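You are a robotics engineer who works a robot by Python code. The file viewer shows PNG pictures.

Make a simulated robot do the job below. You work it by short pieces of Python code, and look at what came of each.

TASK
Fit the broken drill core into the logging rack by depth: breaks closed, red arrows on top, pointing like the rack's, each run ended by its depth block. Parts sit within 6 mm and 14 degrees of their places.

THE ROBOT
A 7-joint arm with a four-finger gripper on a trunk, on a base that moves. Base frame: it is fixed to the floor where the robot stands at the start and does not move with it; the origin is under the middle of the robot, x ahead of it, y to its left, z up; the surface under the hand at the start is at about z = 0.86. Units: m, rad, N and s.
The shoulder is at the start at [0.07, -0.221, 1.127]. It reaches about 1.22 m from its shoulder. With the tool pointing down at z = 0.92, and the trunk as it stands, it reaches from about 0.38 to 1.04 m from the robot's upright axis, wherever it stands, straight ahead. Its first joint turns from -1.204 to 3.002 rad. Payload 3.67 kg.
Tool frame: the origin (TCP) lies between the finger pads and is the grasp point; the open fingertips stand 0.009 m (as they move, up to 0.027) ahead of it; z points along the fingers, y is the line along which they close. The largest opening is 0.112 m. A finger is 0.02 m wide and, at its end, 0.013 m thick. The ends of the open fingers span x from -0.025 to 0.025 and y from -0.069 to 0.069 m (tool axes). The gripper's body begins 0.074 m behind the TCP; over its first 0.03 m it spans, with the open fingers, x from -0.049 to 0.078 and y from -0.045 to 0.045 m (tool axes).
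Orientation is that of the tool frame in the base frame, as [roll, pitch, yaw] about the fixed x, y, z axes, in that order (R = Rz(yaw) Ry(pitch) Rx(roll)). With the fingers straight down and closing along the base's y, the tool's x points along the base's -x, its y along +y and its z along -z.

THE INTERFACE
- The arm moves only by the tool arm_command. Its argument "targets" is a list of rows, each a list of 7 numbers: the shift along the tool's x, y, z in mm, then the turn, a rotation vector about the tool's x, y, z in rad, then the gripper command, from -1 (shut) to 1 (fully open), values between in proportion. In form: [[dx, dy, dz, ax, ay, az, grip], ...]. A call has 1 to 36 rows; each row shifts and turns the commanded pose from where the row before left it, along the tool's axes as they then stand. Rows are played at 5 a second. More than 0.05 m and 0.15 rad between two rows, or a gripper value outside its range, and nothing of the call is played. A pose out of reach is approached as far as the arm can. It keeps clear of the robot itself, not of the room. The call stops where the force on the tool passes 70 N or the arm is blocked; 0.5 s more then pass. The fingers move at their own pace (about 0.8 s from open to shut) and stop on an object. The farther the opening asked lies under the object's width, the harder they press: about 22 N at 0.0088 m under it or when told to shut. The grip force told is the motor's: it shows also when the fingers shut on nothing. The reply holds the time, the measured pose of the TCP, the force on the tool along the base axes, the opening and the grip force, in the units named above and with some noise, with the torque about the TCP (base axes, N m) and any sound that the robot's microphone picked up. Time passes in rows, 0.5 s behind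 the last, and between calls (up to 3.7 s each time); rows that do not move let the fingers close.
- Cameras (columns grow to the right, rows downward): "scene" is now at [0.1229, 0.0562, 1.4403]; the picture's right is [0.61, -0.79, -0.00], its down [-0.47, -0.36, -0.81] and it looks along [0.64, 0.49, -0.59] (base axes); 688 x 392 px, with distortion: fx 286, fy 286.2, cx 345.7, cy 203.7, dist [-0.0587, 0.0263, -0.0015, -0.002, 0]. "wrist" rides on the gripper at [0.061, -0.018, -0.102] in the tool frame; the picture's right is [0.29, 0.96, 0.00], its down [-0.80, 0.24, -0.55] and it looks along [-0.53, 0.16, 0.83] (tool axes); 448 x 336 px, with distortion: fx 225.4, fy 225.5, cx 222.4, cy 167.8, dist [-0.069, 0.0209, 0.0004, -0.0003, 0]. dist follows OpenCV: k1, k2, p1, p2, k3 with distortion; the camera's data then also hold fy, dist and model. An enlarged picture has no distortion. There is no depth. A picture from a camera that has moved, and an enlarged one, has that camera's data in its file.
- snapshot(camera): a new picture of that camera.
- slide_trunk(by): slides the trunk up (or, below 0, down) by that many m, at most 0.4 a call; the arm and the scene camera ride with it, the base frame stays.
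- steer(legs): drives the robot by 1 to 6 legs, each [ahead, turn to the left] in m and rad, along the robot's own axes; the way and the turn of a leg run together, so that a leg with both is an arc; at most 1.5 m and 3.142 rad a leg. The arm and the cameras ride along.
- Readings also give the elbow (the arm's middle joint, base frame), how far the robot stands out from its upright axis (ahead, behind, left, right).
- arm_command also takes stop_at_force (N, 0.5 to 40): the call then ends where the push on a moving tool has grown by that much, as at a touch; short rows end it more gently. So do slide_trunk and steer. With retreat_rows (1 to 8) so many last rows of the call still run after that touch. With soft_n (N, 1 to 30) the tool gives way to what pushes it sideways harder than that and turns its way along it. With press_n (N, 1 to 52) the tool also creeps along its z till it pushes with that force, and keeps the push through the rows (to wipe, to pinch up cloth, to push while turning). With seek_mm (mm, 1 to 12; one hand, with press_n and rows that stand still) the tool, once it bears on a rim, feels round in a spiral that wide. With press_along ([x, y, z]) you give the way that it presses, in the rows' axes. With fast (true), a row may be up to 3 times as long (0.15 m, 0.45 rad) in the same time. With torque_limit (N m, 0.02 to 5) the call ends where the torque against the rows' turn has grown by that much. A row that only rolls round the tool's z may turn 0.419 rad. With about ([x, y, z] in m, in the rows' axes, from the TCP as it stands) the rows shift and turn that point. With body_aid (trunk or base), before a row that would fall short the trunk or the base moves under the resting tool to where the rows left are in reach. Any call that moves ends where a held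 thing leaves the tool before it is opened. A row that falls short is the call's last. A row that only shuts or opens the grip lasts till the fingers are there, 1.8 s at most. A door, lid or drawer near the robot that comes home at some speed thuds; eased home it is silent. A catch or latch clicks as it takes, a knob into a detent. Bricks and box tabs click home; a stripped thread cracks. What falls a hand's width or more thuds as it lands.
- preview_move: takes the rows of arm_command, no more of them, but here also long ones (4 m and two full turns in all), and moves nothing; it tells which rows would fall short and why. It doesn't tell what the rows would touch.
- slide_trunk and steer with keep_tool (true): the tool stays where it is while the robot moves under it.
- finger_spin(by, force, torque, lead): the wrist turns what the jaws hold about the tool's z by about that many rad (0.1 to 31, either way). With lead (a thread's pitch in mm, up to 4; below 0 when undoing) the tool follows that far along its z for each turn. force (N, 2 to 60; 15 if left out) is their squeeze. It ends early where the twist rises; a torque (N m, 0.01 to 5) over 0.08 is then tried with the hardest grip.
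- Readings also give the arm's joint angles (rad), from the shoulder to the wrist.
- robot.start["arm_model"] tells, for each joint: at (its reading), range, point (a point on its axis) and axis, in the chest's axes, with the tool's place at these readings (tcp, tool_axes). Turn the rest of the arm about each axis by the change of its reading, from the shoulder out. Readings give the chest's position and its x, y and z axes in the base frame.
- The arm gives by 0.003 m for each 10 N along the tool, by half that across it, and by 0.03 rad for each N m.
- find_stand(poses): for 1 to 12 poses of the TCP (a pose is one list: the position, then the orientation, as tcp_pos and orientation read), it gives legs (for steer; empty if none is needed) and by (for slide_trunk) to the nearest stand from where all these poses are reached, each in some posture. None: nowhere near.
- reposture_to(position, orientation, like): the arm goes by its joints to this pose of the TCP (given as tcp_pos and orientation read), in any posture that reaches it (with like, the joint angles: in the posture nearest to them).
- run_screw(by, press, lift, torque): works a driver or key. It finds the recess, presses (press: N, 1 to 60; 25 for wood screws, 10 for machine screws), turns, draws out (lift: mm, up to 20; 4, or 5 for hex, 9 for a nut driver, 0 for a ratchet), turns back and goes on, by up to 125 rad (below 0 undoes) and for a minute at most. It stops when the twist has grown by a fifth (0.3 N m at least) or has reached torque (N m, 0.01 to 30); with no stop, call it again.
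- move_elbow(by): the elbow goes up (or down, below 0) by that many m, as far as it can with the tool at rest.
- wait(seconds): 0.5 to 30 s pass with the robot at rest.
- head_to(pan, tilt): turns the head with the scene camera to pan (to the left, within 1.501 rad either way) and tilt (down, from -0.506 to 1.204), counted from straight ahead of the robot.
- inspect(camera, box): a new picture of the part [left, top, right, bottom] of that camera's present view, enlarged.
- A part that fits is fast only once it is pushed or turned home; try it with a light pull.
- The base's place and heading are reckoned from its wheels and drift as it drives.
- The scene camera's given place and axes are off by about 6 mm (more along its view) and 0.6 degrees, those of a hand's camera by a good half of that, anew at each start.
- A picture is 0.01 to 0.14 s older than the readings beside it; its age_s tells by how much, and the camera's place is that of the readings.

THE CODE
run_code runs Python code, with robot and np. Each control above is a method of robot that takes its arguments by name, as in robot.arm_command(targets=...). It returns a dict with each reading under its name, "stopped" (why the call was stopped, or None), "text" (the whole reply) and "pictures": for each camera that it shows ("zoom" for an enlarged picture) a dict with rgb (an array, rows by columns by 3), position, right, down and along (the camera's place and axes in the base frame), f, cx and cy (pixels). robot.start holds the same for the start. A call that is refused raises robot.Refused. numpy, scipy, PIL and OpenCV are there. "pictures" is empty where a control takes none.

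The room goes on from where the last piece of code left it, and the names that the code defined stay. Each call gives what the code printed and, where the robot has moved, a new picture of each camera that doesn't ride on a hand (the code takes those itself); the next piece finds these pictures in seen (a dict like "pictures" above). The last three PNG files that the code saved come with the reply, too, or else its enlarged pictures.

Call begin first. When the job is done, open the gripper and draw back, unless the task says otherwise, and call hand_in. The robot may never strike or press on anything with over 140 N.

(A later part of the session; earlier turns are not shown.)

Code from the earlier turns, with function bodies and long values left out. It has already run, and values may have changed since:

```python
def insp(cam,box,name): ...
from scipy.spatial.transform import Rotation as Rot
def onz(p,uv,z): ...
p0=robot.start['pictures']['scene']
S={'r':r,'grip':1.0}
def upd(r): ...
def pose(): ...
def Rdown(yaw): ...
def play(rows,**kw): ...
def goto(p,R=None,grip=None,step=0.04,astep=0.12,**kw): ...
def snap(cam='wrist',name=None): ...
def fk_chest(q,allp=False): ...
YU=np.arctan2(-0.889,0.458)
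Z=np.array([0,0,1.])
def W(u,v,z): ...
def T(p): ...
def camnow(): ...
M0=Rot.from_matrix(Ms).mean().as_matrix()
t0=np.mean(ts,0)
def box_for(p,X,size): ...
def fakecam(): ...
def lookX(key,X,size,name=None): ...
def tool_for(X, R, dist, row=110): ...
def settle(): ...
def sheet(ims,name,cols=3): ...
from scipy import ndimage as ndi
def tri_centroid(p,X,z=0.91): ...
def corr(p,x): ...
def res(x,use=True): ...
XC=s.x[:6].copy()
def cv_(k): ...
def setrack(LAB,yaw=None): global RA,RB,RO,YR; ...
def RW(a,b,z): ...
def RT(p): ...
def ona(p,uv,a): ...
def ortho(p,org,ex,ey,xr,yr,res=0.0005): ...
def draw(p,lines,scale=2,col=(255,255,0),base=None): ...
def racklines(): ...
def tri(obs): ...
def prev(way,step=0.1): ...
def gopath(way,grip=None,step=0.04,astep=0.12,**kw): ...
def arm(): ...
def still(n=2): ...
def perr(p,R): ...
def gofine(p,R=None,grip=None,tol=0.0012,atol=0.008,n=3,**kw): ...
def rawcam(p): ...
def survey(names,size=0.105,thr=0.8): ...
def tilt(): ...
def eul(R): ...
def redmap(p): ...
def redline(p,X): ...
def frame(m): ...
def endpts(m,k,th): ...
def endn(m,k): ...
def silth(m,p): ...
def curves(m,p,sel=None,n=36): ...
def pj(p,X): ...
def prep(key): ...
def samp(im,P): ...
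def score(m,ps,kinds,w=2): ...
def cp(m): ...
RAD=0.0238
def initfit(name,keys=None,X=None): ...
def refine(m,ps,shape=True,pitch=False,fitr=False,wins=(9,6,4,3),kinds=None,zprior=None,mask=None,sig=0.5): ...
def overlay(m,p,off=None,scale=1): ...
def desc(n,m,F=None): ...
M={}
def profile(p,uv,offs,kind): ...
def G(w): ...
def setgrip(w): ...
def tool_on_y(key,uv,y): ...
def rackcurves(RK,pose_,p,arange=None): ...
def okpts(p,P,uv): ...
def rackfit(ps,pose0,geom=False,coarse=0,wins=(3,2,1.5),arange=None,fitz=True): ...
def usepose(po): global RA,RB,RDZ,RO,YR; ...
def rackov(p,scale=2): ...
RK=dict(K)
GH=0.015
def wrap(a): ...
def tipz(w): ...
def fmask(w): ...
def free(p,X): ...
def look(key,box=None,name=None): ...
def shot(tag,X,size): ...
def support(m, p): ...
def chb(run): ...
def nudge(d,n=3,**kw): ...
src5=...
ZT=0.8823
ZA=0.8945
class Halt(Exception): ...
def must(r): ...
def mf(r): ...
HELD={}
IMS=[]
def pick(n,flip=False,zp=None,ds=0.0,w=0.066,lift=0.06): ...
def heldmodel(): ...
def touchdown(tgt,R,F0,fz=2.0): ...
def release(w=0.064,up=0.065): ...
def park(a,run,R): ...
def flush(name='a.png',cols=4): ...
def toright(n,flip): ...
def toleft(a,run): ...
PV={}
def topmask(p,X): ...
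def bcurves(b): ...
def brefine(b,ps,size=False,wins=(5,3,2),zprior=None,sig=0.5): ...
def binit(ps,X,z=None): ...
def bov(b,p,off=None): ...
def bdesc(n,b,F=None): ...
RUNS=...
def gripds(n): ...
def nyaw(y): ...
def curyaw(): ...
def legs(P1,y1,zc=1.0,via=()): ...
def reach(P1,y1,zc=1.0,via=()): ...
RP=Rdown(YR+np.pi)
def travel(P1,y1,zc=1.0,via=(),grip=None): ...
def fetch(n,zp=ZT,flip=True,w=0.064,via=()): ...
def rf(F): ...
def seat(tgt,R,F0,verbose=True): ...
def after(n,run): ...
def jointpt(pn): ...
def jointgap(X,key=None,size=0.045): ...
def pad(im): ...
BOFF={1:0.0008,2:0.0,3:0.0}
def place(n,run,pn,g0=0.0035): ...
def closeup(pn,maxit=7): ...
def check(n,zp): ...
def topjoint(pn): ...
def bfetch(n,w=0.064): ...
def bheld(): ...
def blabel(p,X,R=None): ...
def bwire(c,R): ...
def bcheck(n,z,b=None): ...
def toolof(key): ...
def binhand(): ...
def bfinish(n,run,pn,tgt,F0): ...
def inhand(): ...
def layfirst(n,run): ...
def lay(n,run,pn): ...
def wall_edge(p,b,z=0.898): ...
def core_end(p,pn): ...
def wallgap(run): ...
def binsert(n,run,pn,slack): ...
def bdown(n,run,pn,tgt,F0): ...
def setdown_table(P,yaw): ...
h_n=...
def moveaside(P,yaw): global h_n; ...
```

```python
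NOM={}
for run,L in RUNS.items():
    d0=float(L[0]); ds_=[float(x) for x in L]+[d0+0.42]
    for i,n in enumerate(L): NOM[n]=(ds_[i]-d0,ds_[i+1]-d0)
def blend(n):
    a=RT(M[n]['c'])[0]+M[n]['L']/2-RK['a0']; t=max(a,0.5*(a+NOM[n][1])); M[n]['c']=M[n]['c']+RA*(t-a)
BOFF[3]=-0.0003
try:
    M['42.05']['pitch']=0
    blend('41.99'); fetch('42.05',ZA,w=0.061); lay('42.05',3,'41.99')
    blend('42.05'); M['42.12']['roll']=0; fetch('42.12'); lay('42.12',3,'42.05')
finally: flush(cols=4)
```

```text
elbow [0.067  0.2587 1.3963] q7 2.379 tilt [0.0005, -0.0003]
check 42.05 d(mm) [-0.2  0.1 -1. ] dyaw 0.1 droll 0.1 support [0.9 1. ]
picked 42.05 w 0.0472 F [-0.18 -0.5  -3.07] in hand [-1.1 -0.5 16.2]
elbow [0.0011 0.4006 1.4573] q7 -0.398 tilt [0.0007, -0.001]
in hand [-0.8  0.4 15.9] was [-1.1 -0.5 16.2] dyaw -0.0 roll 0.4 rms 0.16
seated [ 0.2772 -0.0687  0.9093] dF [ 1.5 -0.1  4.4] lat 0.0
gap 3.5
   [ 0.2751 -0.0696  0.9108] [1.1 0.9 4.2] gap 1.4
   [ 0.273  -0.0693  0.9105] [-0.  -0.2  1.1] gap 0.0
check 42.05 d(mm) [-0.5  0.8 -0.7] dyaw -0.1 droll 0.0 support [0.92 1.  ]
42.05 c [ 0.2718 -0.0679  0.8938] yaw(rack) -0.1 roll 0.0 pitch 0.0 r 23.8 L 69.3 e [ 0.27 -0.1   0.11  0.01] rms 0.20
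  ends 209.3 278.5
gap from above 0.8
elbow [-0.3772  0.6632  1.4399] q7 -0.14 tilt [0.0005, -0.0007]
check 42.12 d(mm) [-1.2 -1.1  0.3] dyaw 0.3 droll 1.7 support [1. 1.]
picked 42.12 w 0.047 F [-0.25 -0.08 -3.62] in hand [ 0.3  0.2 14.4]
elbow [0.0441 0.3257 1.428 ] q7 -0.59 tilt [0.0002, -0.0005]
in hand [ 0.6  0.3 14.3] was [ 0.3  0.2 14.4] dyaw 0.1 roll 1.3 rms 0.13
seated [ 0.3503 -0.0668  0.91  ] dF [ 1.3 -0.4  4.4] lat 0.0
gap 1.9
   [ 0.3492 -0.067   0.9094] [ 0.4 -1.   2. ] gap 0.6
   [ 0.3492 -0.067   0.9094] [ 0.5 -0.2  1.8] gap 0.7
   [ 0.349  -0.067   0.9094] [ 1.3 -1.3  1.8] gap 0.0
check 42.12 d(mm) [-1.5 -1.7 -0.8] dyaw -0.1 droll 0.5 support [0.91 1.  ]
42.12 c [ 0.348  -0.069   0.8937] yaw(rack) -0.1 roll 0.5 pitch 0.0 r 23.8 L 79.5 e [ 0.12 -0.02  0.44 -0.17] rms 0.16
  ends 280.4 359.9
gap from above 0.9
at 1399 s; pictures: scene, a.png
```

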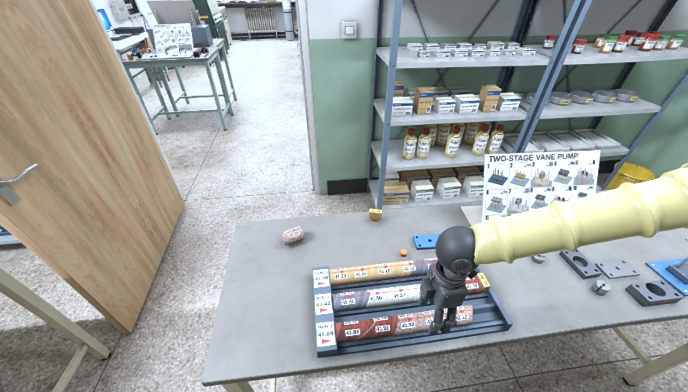

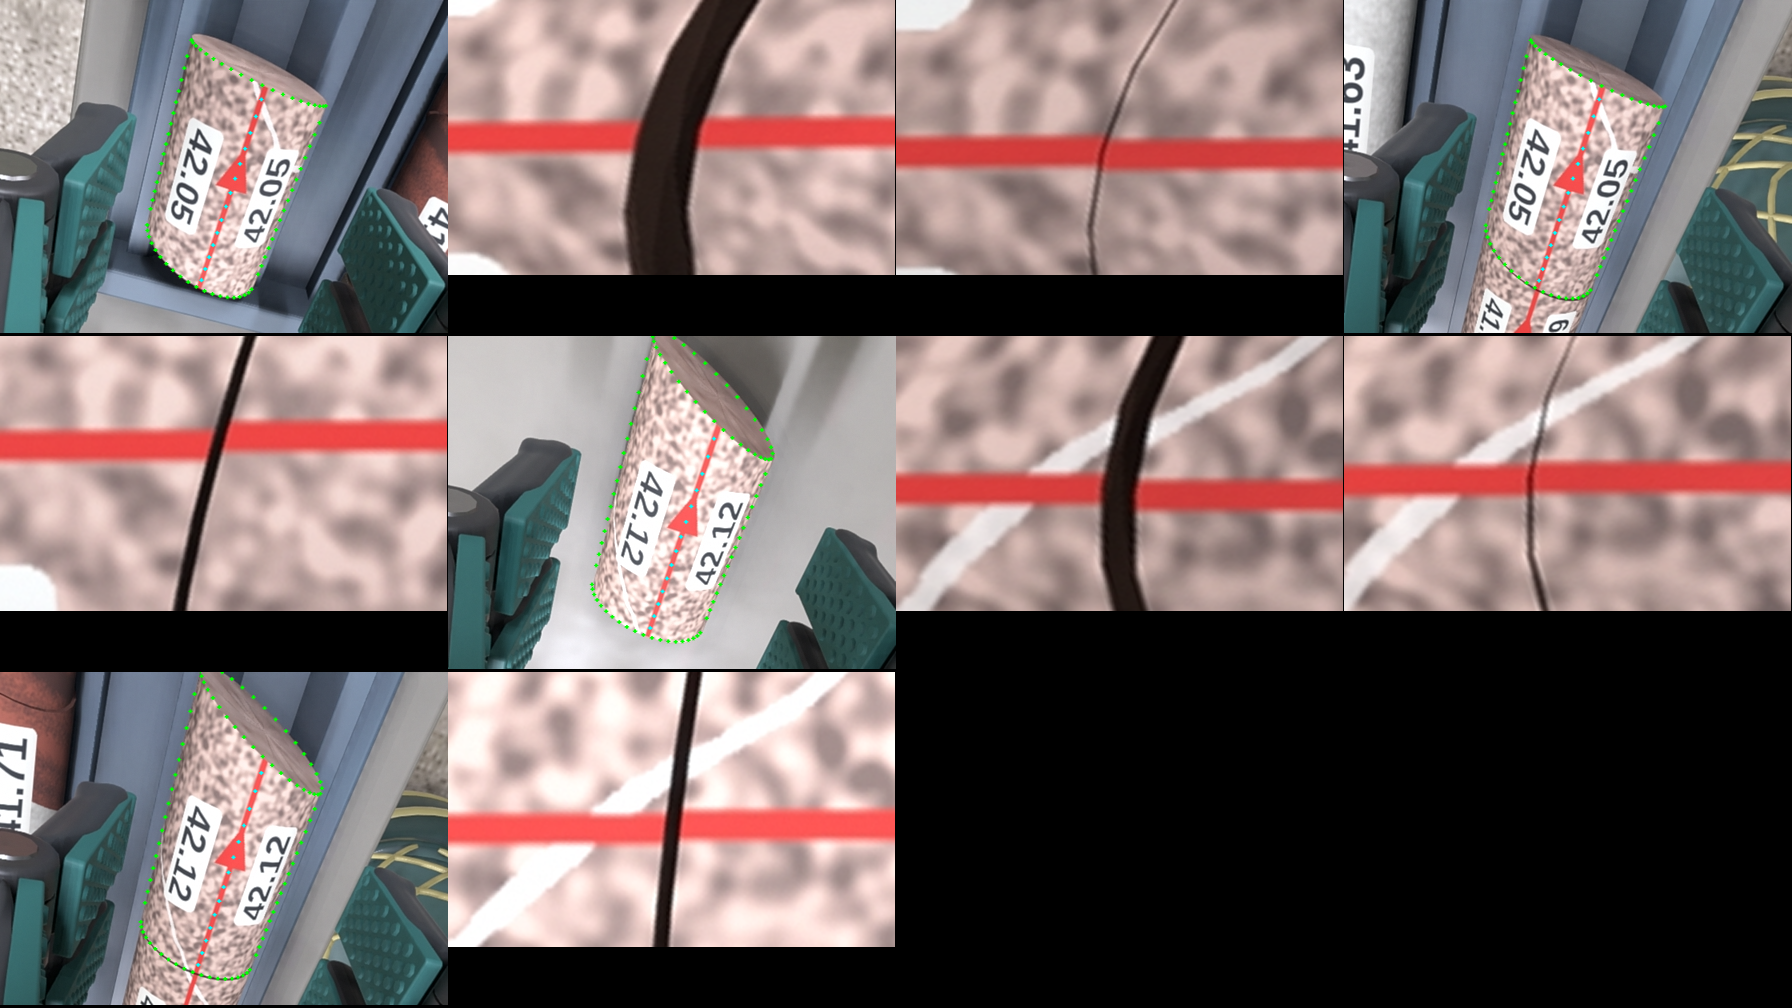

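```python
try:
    blend('42.12'); n='42.20'; fetch(n); place(n,3,'42.12',g0=0.0045); closeup('42.12',maxit=9)
    a_=RT(pose()[0])[0]
    for i in range(5):
        r=nudge(-RA*0.0007); d=rf(mf(r)-S['F0']); print('  push',RT(pose()[0]),d.round(1))
        if d[0]>8 or a_-RT(pose()[0])[0]>0.0016: break
    r=nudge(RA*0.0004-Z*0.0004); print(rf(mf(r)-S['F0']).round(1))
    after(n,3)
    for pn in ['42.12','42.05','41.99']: topjoint(pn)
finally: flush(cols=4)
```

```text
elbow [-0.378   0.6757  1.3748] q7 -0.981 tilt [0.0002, 0.0002]
check 42.20 d(mm) [-0.9 -1.9 -0.2] dyaw 0.0 droll -0.6 support [1. 1.]
picked 42.20 w 0.0472 F [ 0.25 -0.35 -3.  ] in hand [-10.4   0.9  14.9]
elbow [0.0731 0.2425 1.3792] q7 -0.78 tilt [0.0011, -0.0007]
in hand [-8.3  0.2 15. ] was [-10.4   0.9  14.9] dyaw -0.3 roll 0.4 rms 0.12
seated [ 0.4297 -0.0691  0.9095] dF [-1.3  0.3  3.8] lat -1.5
gap 2.6
   [ 0.4276 -0.0674  0.9096] [ 0.2 -0.3  1.2] gap 0.6
   [ 0.4266 -0.0684  0.9102] [ 0.3 -0.2  1.1] gap 0.0
  push [ 0.4264 -0.0683  0.9102] [ 0.6 -0.2  1.1]
  push [ 0.4278 -0.0688  0.9097] [ 2.3 -1.1  1.7]
  push [ 0.427  -0.0689  0.9094] [2.3 0.1 1.3]
  push [ 0.4266 -0.0687  0.9094] [ 3.3 -1.4  1.8]
  push [ 0.4266 -0.0687  0.9094] [ 4.7 -1.6  1.6]
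[ 5.2 -1.8  4.1]
check 42.20 d(mm) [-2.1  0.1 -0.4] dyaw 0.0 droll -0.0 support [0.82 1.  ]
42.20 c [ 0.4162 -0.0691  0.8941] yaw(rack) 0.0 roll -0.0 pitch 0.0 r 23.8 L 59.2 e [ 0.44 -0.19 -0.01  0.01] rms 0.18
  ends 358.7 417.9
gap from above 0.0
gap from above 0.0
gap from above 0.0
at 1452 s; pictures: scene, a.png
```

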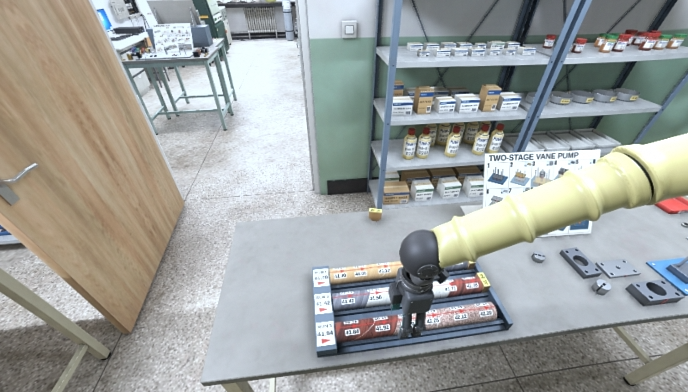

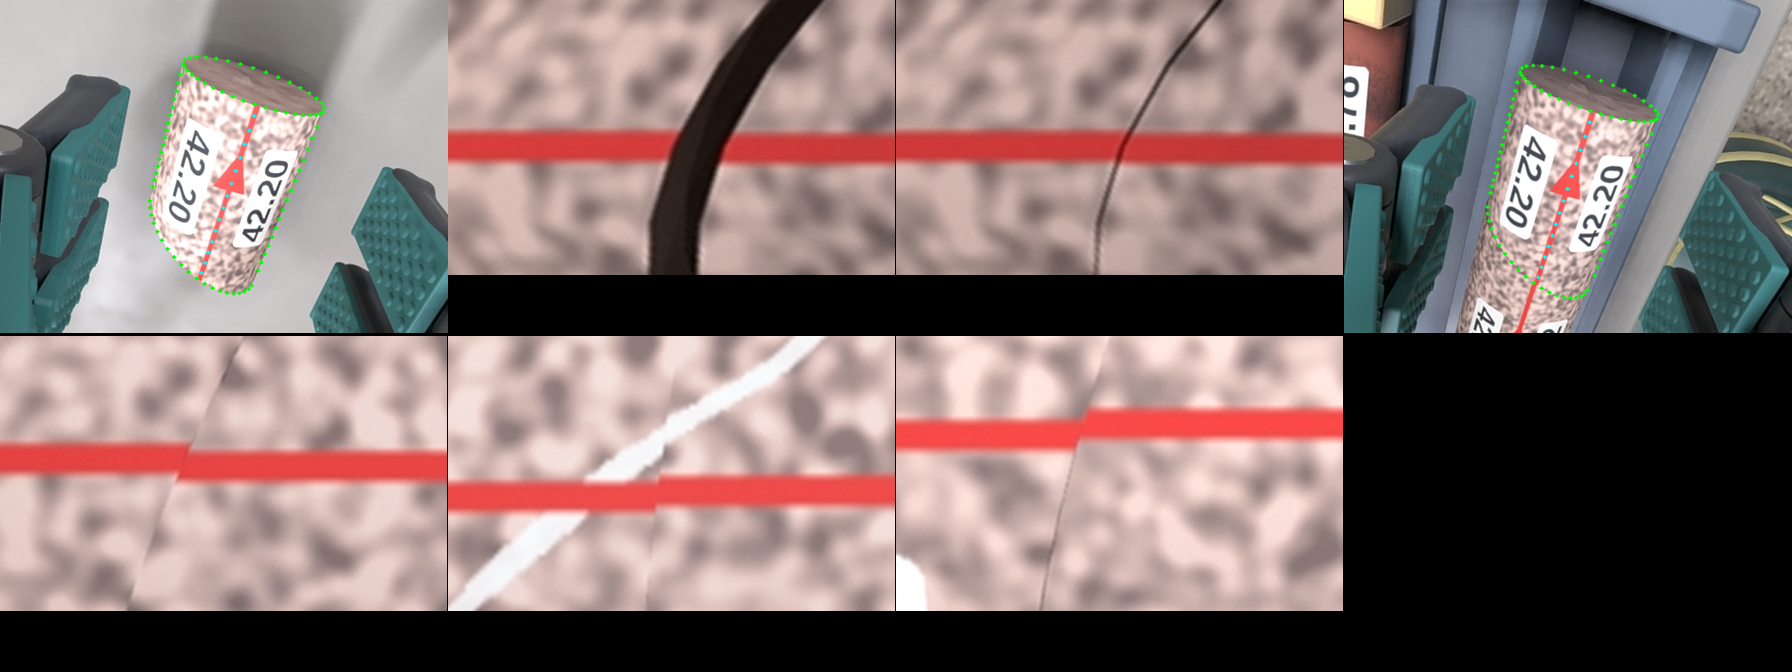

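```python
try:
    n='b42.26'; run=3; pn='42.20'; bfetch(n)
    P=np.r_[(RW(0.46,chb(run),0)-RP@t0)[:2],1.0]+RA*0.015
    travel(P,YR+np.pi,zc=1.02); must(goto(P,RP)); settle(); ch,an=binhand(); HELD['c']=ch
    k=shot('slot',RW(0.462,chb(run),0.905),0.07); p=prep(k); IMS.append(p['rgb'])
    print('core end',core_end(p,pn),'a1',RK['a1'],'wall edges',wall_edge(p,chb(run)))
finally: flush(cols=4)
```

```text
elbow [-0.2122  0.6228  1.4073] q7 0.887 tilt [0.0004, -0.0003]
bcheck b42.26 [ 0.4  0.7 -0.1] dyaw 0.0 label [18.8 44.6]
t 1464.6 p [0.7069, 0.8454, 0.9155] o [-3.141, -0.005, -2.98] F [0.2, 0.5, -0.4] w 0.047 gf 21.0 stop None
t 1466.9 p [0.7055, 0.8449, 0.9657] o [3.141, 0.005, -2.973] F [-0.8, -0.6, -0.8] w 0.047 gf 20.7 stop None
block in hand [-17.5   0.5  11.4] was [-14.8   0.9  11.4] dyaw 0.0 label [17.8 43.6] cam-tcp [-0.9  0.8  0.2]
elbow [0.0751 0.2349 1.3656] q7 -0.744 tilt [0.0007, -0.0005]
block in hand [-18.3   0.6  11.4] was [-14.8   0.9  11.4] dyaw 0.0 label [20.2 43.4] cam-tcp [ 0.8  1.7 -0.6]
core end 0.44575856412841514 a1 0.47190568632000074 wall edges [(np.float64(-4.9), np.float64(1.88)), (np.float64(-1.5), np.float64(11.12)), (np.float64(11.0), np.float64(4.51))]
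at 1472 s; pictures: scene, a.png
```

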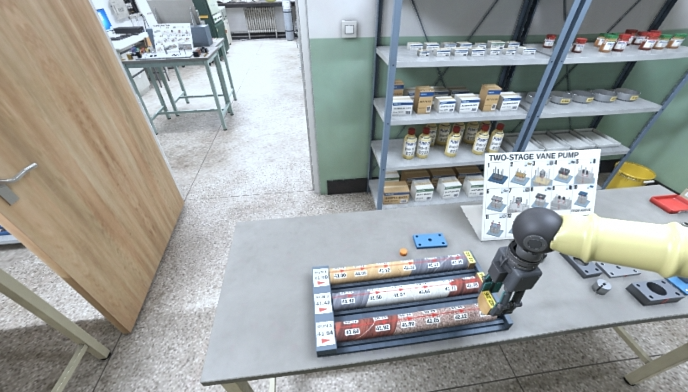

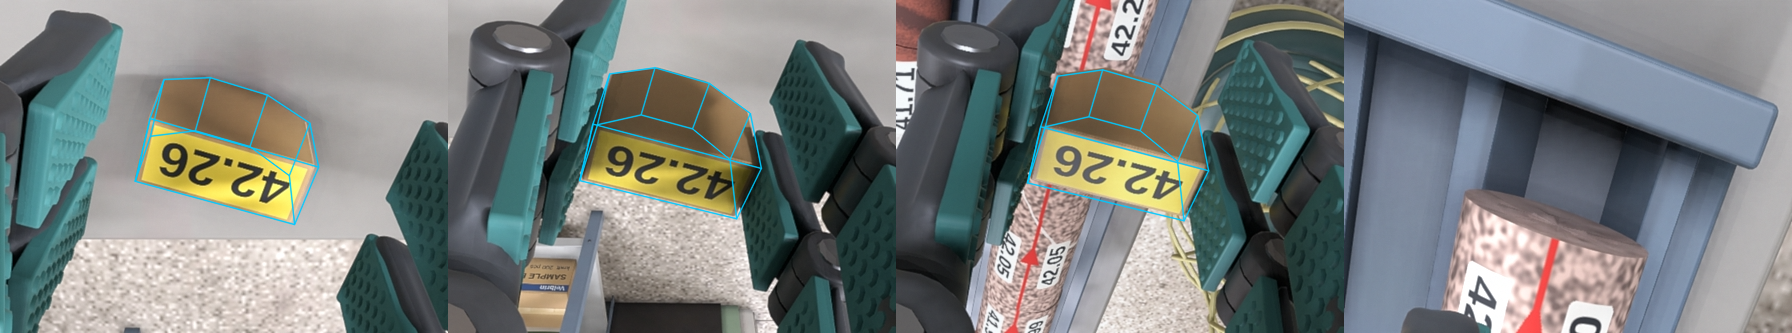

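```python
try:
    HELD['c'][0]=-0.0176
    tgt,F0=binsert('b42.26',3,'42.20',0.0062)
    bdown('b42.26',3,'42.20',tgt,F0)
finally: flush(cols=4)
```

```text
wall gap 5.8 [ 0.4667 -0.0682  0.9195]
  wall gap 4.7 [ 0.4664 -0.0681  0.9207]
  wall gap 2.8 [ 0.4688 -0.0693  0.9203]
stage [ 0.4766 -0.0674  0.9552] [ 0.2  0.2 -0.6]
  wall gap 3.5 [ 0.4677 -0.0709  0.9013]
in [ 0.4762 -0.0681  0.9448] [ 0.5  0.5 -0.3]
   [ 0.4764 -0.0677  0.93  ] [ 0.2  0.3 -0.4]
   [ 0.4774 -0.0686  0.9299] [-0.1  0.4 -0.2]
   [ 0.4767 -0.0666  0.9286] [0.5 0.3 0.1]
   [ 0.4769 -0.0685  0.9277] [ 0.7  0.2 -0.5]
   [ 0.4765 -0.0682  0.9273] [0.2 0.4 0. ]
   [ 0.4767 -0.0681  0.9272] [-0.6 -0.3  3.3]
   [ 0.4763 -0.0687  0.9273] [0.6 0.5 1.5]
bcheck b42.26 [-0.8  0.2  0.3] dyaw 0.0 label [19.6 45.6]
b42.26 [ 0.4595 -0.0696  0.9162] centre from head 431.6 yaw 179.8
at 1495 s; pictures: scene, a.png
```

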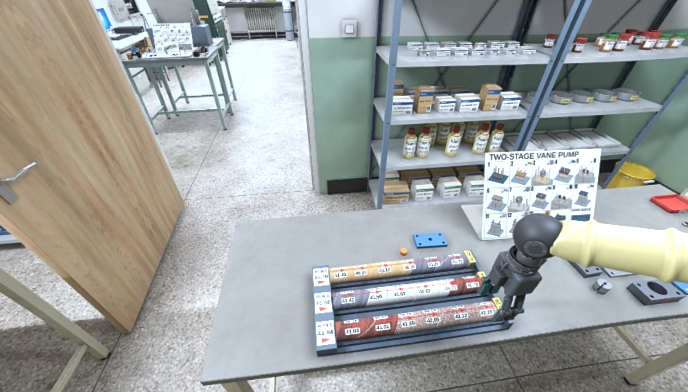

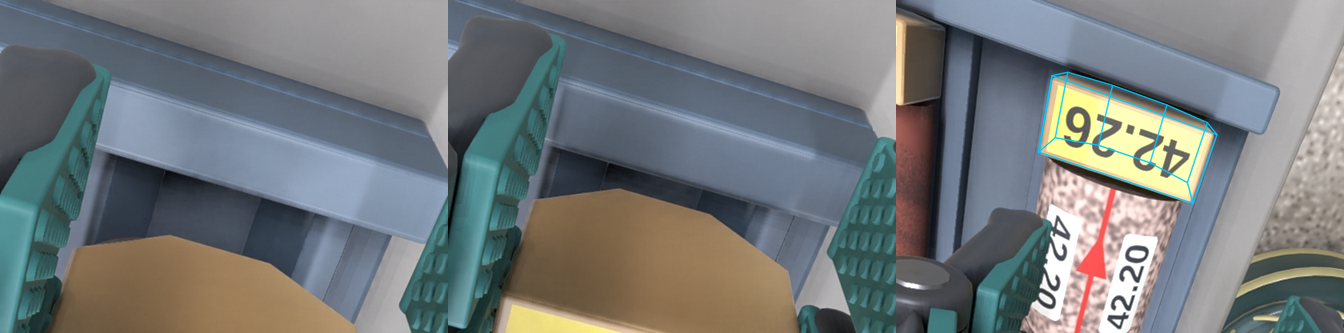

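```python
must(goto(pose()[0]+Z*0.05,grip=1))
keys=[]
for a in (0.42,0.25,0.09):
    R=Rdown(YR+np.pi/2-0.29); Rc=R@M0
    R=Rot.from_rotvec(Rc[:,0]*0.33).as_matrix()@R
    if (R@M0)[2,2]>(Rdown(0)@M0)[2,2]: R=Rot.from_rotvec(-Rc[:,0]*0.33).as_matrix()@Rdown(YR+np.pi/2-0.29)
    P=RW(a,0.015,1.29)-R@t0
    print(RT(P),prev([(P,R)]))
    must(goto(P,R)); settle(); 
    k=shot('fin',RW(a,0.015,0.91),0.27); keys.append(k)
    for n in [x for L in RUNS.values() for x in L]:
        if abs(RT(M[n]['c'])[0]-a)<0.13 and free(corr(fakecam(),XC),M[n]['c'])[0]:
            PV.setdefault('F'+n,[]).append(shot('F'+n,M[n]['c'],0.115))
sheet([ortho(cv_(k),RW(a,0.015,0.915),RA,RB,(-0.12,0.12),(-0.13,0.13),0.0004) for k,a in list(zip(keys,(0.42,0.25,0.09)))[::-1]],'a.png',3)
```

```text
[0.4201 0.0422 1.1737] every row is in reach
[0.2501 0.0422 1.1737] every row is in reach
[0.0901 0.0422 1.1737] every row is in reach
at 1505 s; pictures: scene, a.png
```

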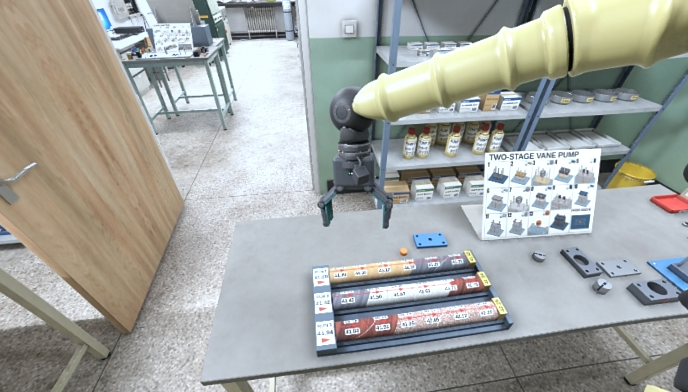

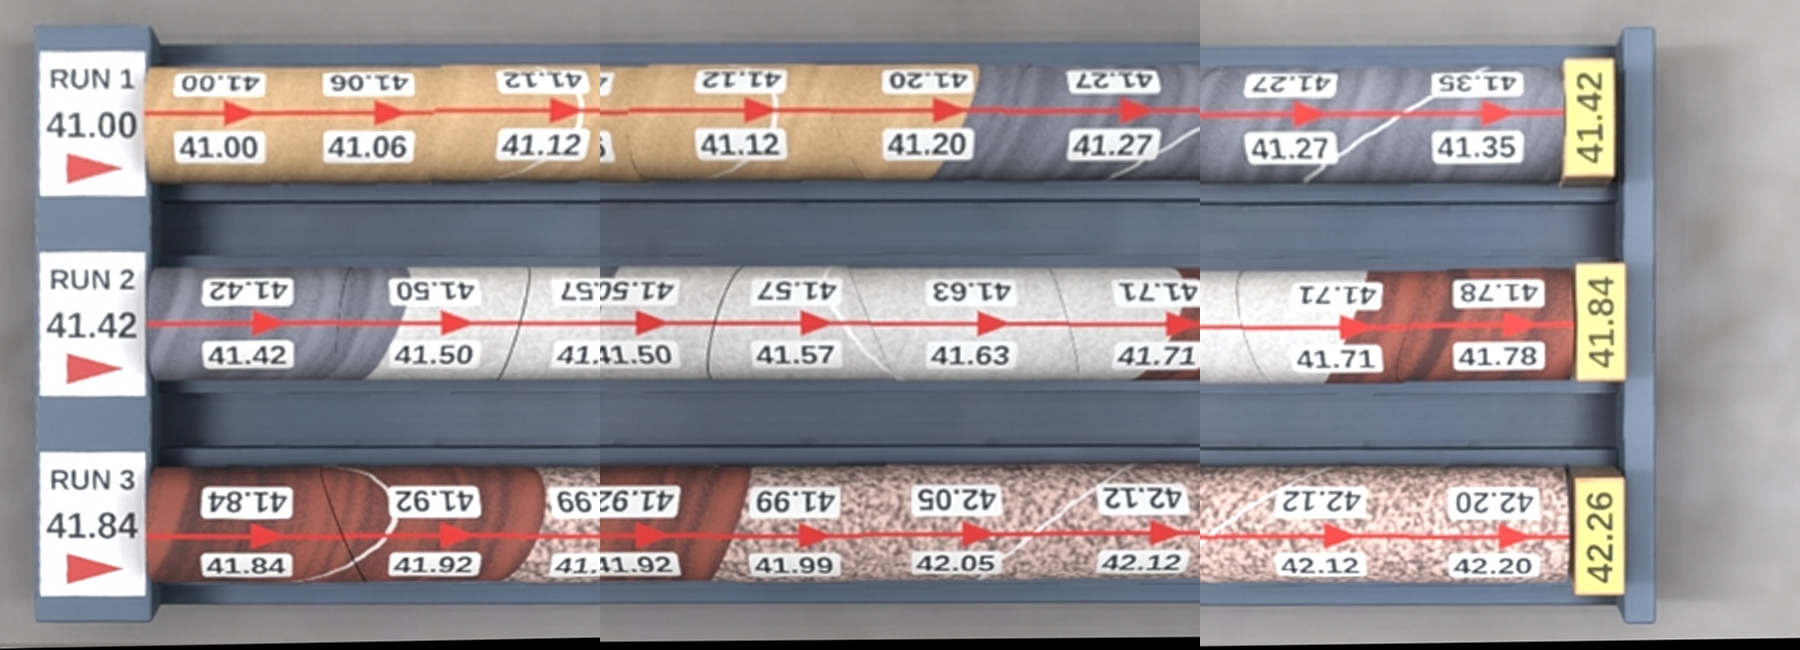

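```python
for run,L in RUNS.items():
    for n in L:
        ks=PV.get('F'+n,[])
        if not ks: print(n,'no view'); continue
        m=cp(M[n]); m['c']=RW(RK['a0']+np.mean(NOM[n])-0.0007,chb(run),ZA); m['yaw']=YR; m['roll']=0; m['pitch']=0
        al=[];bl=[]
        for k in ks:
            p=prep(k); im=ortho(p,m['c']+Z*RAD,RA,RB,(-0.03,0.03),(-0.012,0.012),0.0002).astype(np.float32)
            rd=im[...,0]-np.maximum(im[...,1],im[...,2]); mk=rd>0.75*np.percentile(rd,97); dt=ndi.distance_transform_edt(mk)
            ys,xs=np.nonzero(mk); iy,ix=np.unravel_index(np.argmax(dt),dt.shape); al.append(ix*0.2-30-0.7); bl.append(12-np.median(ys)*0.2)
        print(n,'arrowhead along %.1f  line sideways %.1f mm'%(np.mean(al),np.mean(bl)))
must(goto(W(-0.45,0.60,1.22),Rdown(YU+np.pi/2))); arm()
r=upd(robot.head_to(pan=-0.55,tilt=0.7)); pe=snap('scene')
print('start',T(onz(p0,[(276,208),(310,205),(409,243),(454,286),(455,260),(499,277),(517,308),(361,217),(501,239)],0.87))[:,:2].round(3).tolist())
print(S['r']['width'])
```

```text
41.00 arrowhead along 4.9  line sideways 0.2 mm
41.06 arrowhead along 4.5  line sideways 0.2 mm
41.12 arrowhead along 3.8  line sideways 1.3 mm
41.20 arrowhead along 3.3  line sideways 1.4 mm
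41.27 arrowhead along 2.9  line sideways 0.4 mm
41.35 arrowhead along 2.9  line sideways 0.2 mm
41.42 arrowhead along 6.3  line sideways 0.6 mm
41.50 arrowhead along 5.7  line sideways 0.6 mm
41.57 arrowhead along 6.0  line sideways 0.6 mm
41.63 arrowhead along 5.7  line sideways 0.4 mm
41.71 arrowhead along 6.2  line sideways -0.5 mm
41.78 arrowhead along 6.5  line sideways -0.2 mm
41.84 arrowhead along 5.9  line sideways -0.4 mm
41.92 arrowhead along 5.6  line sideways 0.0 mm
41.99 arrowhead along 5.4  line sideways -0.2 mm
42.05 arrowhead along 4.7  line sideways 0.4 mm
42.12 arrowhead along 4.9  line sideways 0.3 mm
42.20 arrowhead along 4.7  line sideways -0.6 mm
tcpT [-0.449   0.5961  1.2205] elbowT [-0.0549  0.3645  1.5857] q [2.513, 0.789, 0.899, 2.34, -1.052, -1.229, 1.108]
start [[-0.359, 0.832], [-0.253, 0.869], [0.075, 0.745], [0.186, 0.612], [0.198, 0.701], [0.304, 0.661], [0.324, 0.573], [-0.076, 0.837], [0.343, 0.809]]
0.1119
at 1509 s; pictures: scene
```

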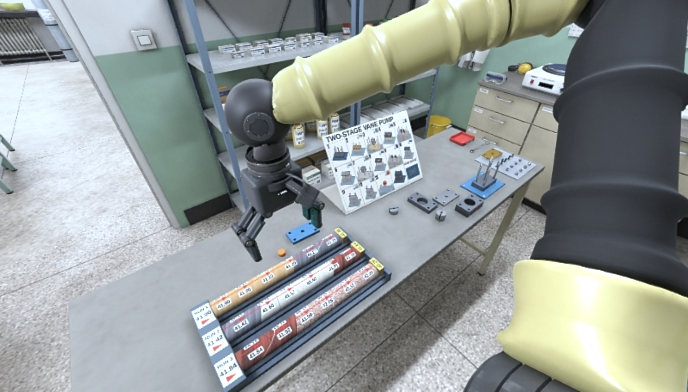

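```python
print('now  ',T(onz(pe,[(281,252),(303,232),(394,210),(440,215),(422,202),(446,197),(469,205),(346,214),(421,178)],0.87))[:,:2].round(3).tolist())
insp('scene',[180,215,400,392],'a.png')
```

```text
now   [[-0.378, 0.853], [-0.272, 0.885], [0.062, 0.764], [0.177, 0.634], [0.184, 0.727], [0.286, 0.685], [0.315, 0.596], [-0.095, 0.863], [0.311, 0.836]]
(389, 688, 3) 2.12 times; it has an f, cx and cy of its own
at 1509 s; pictures: a.png
```

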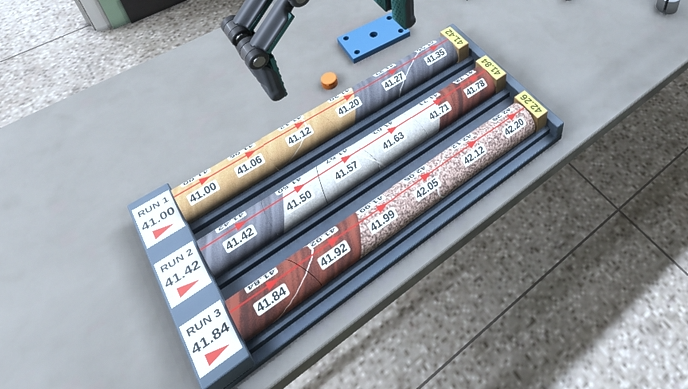

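Request:
hand_in()

```text
Handed in.
```

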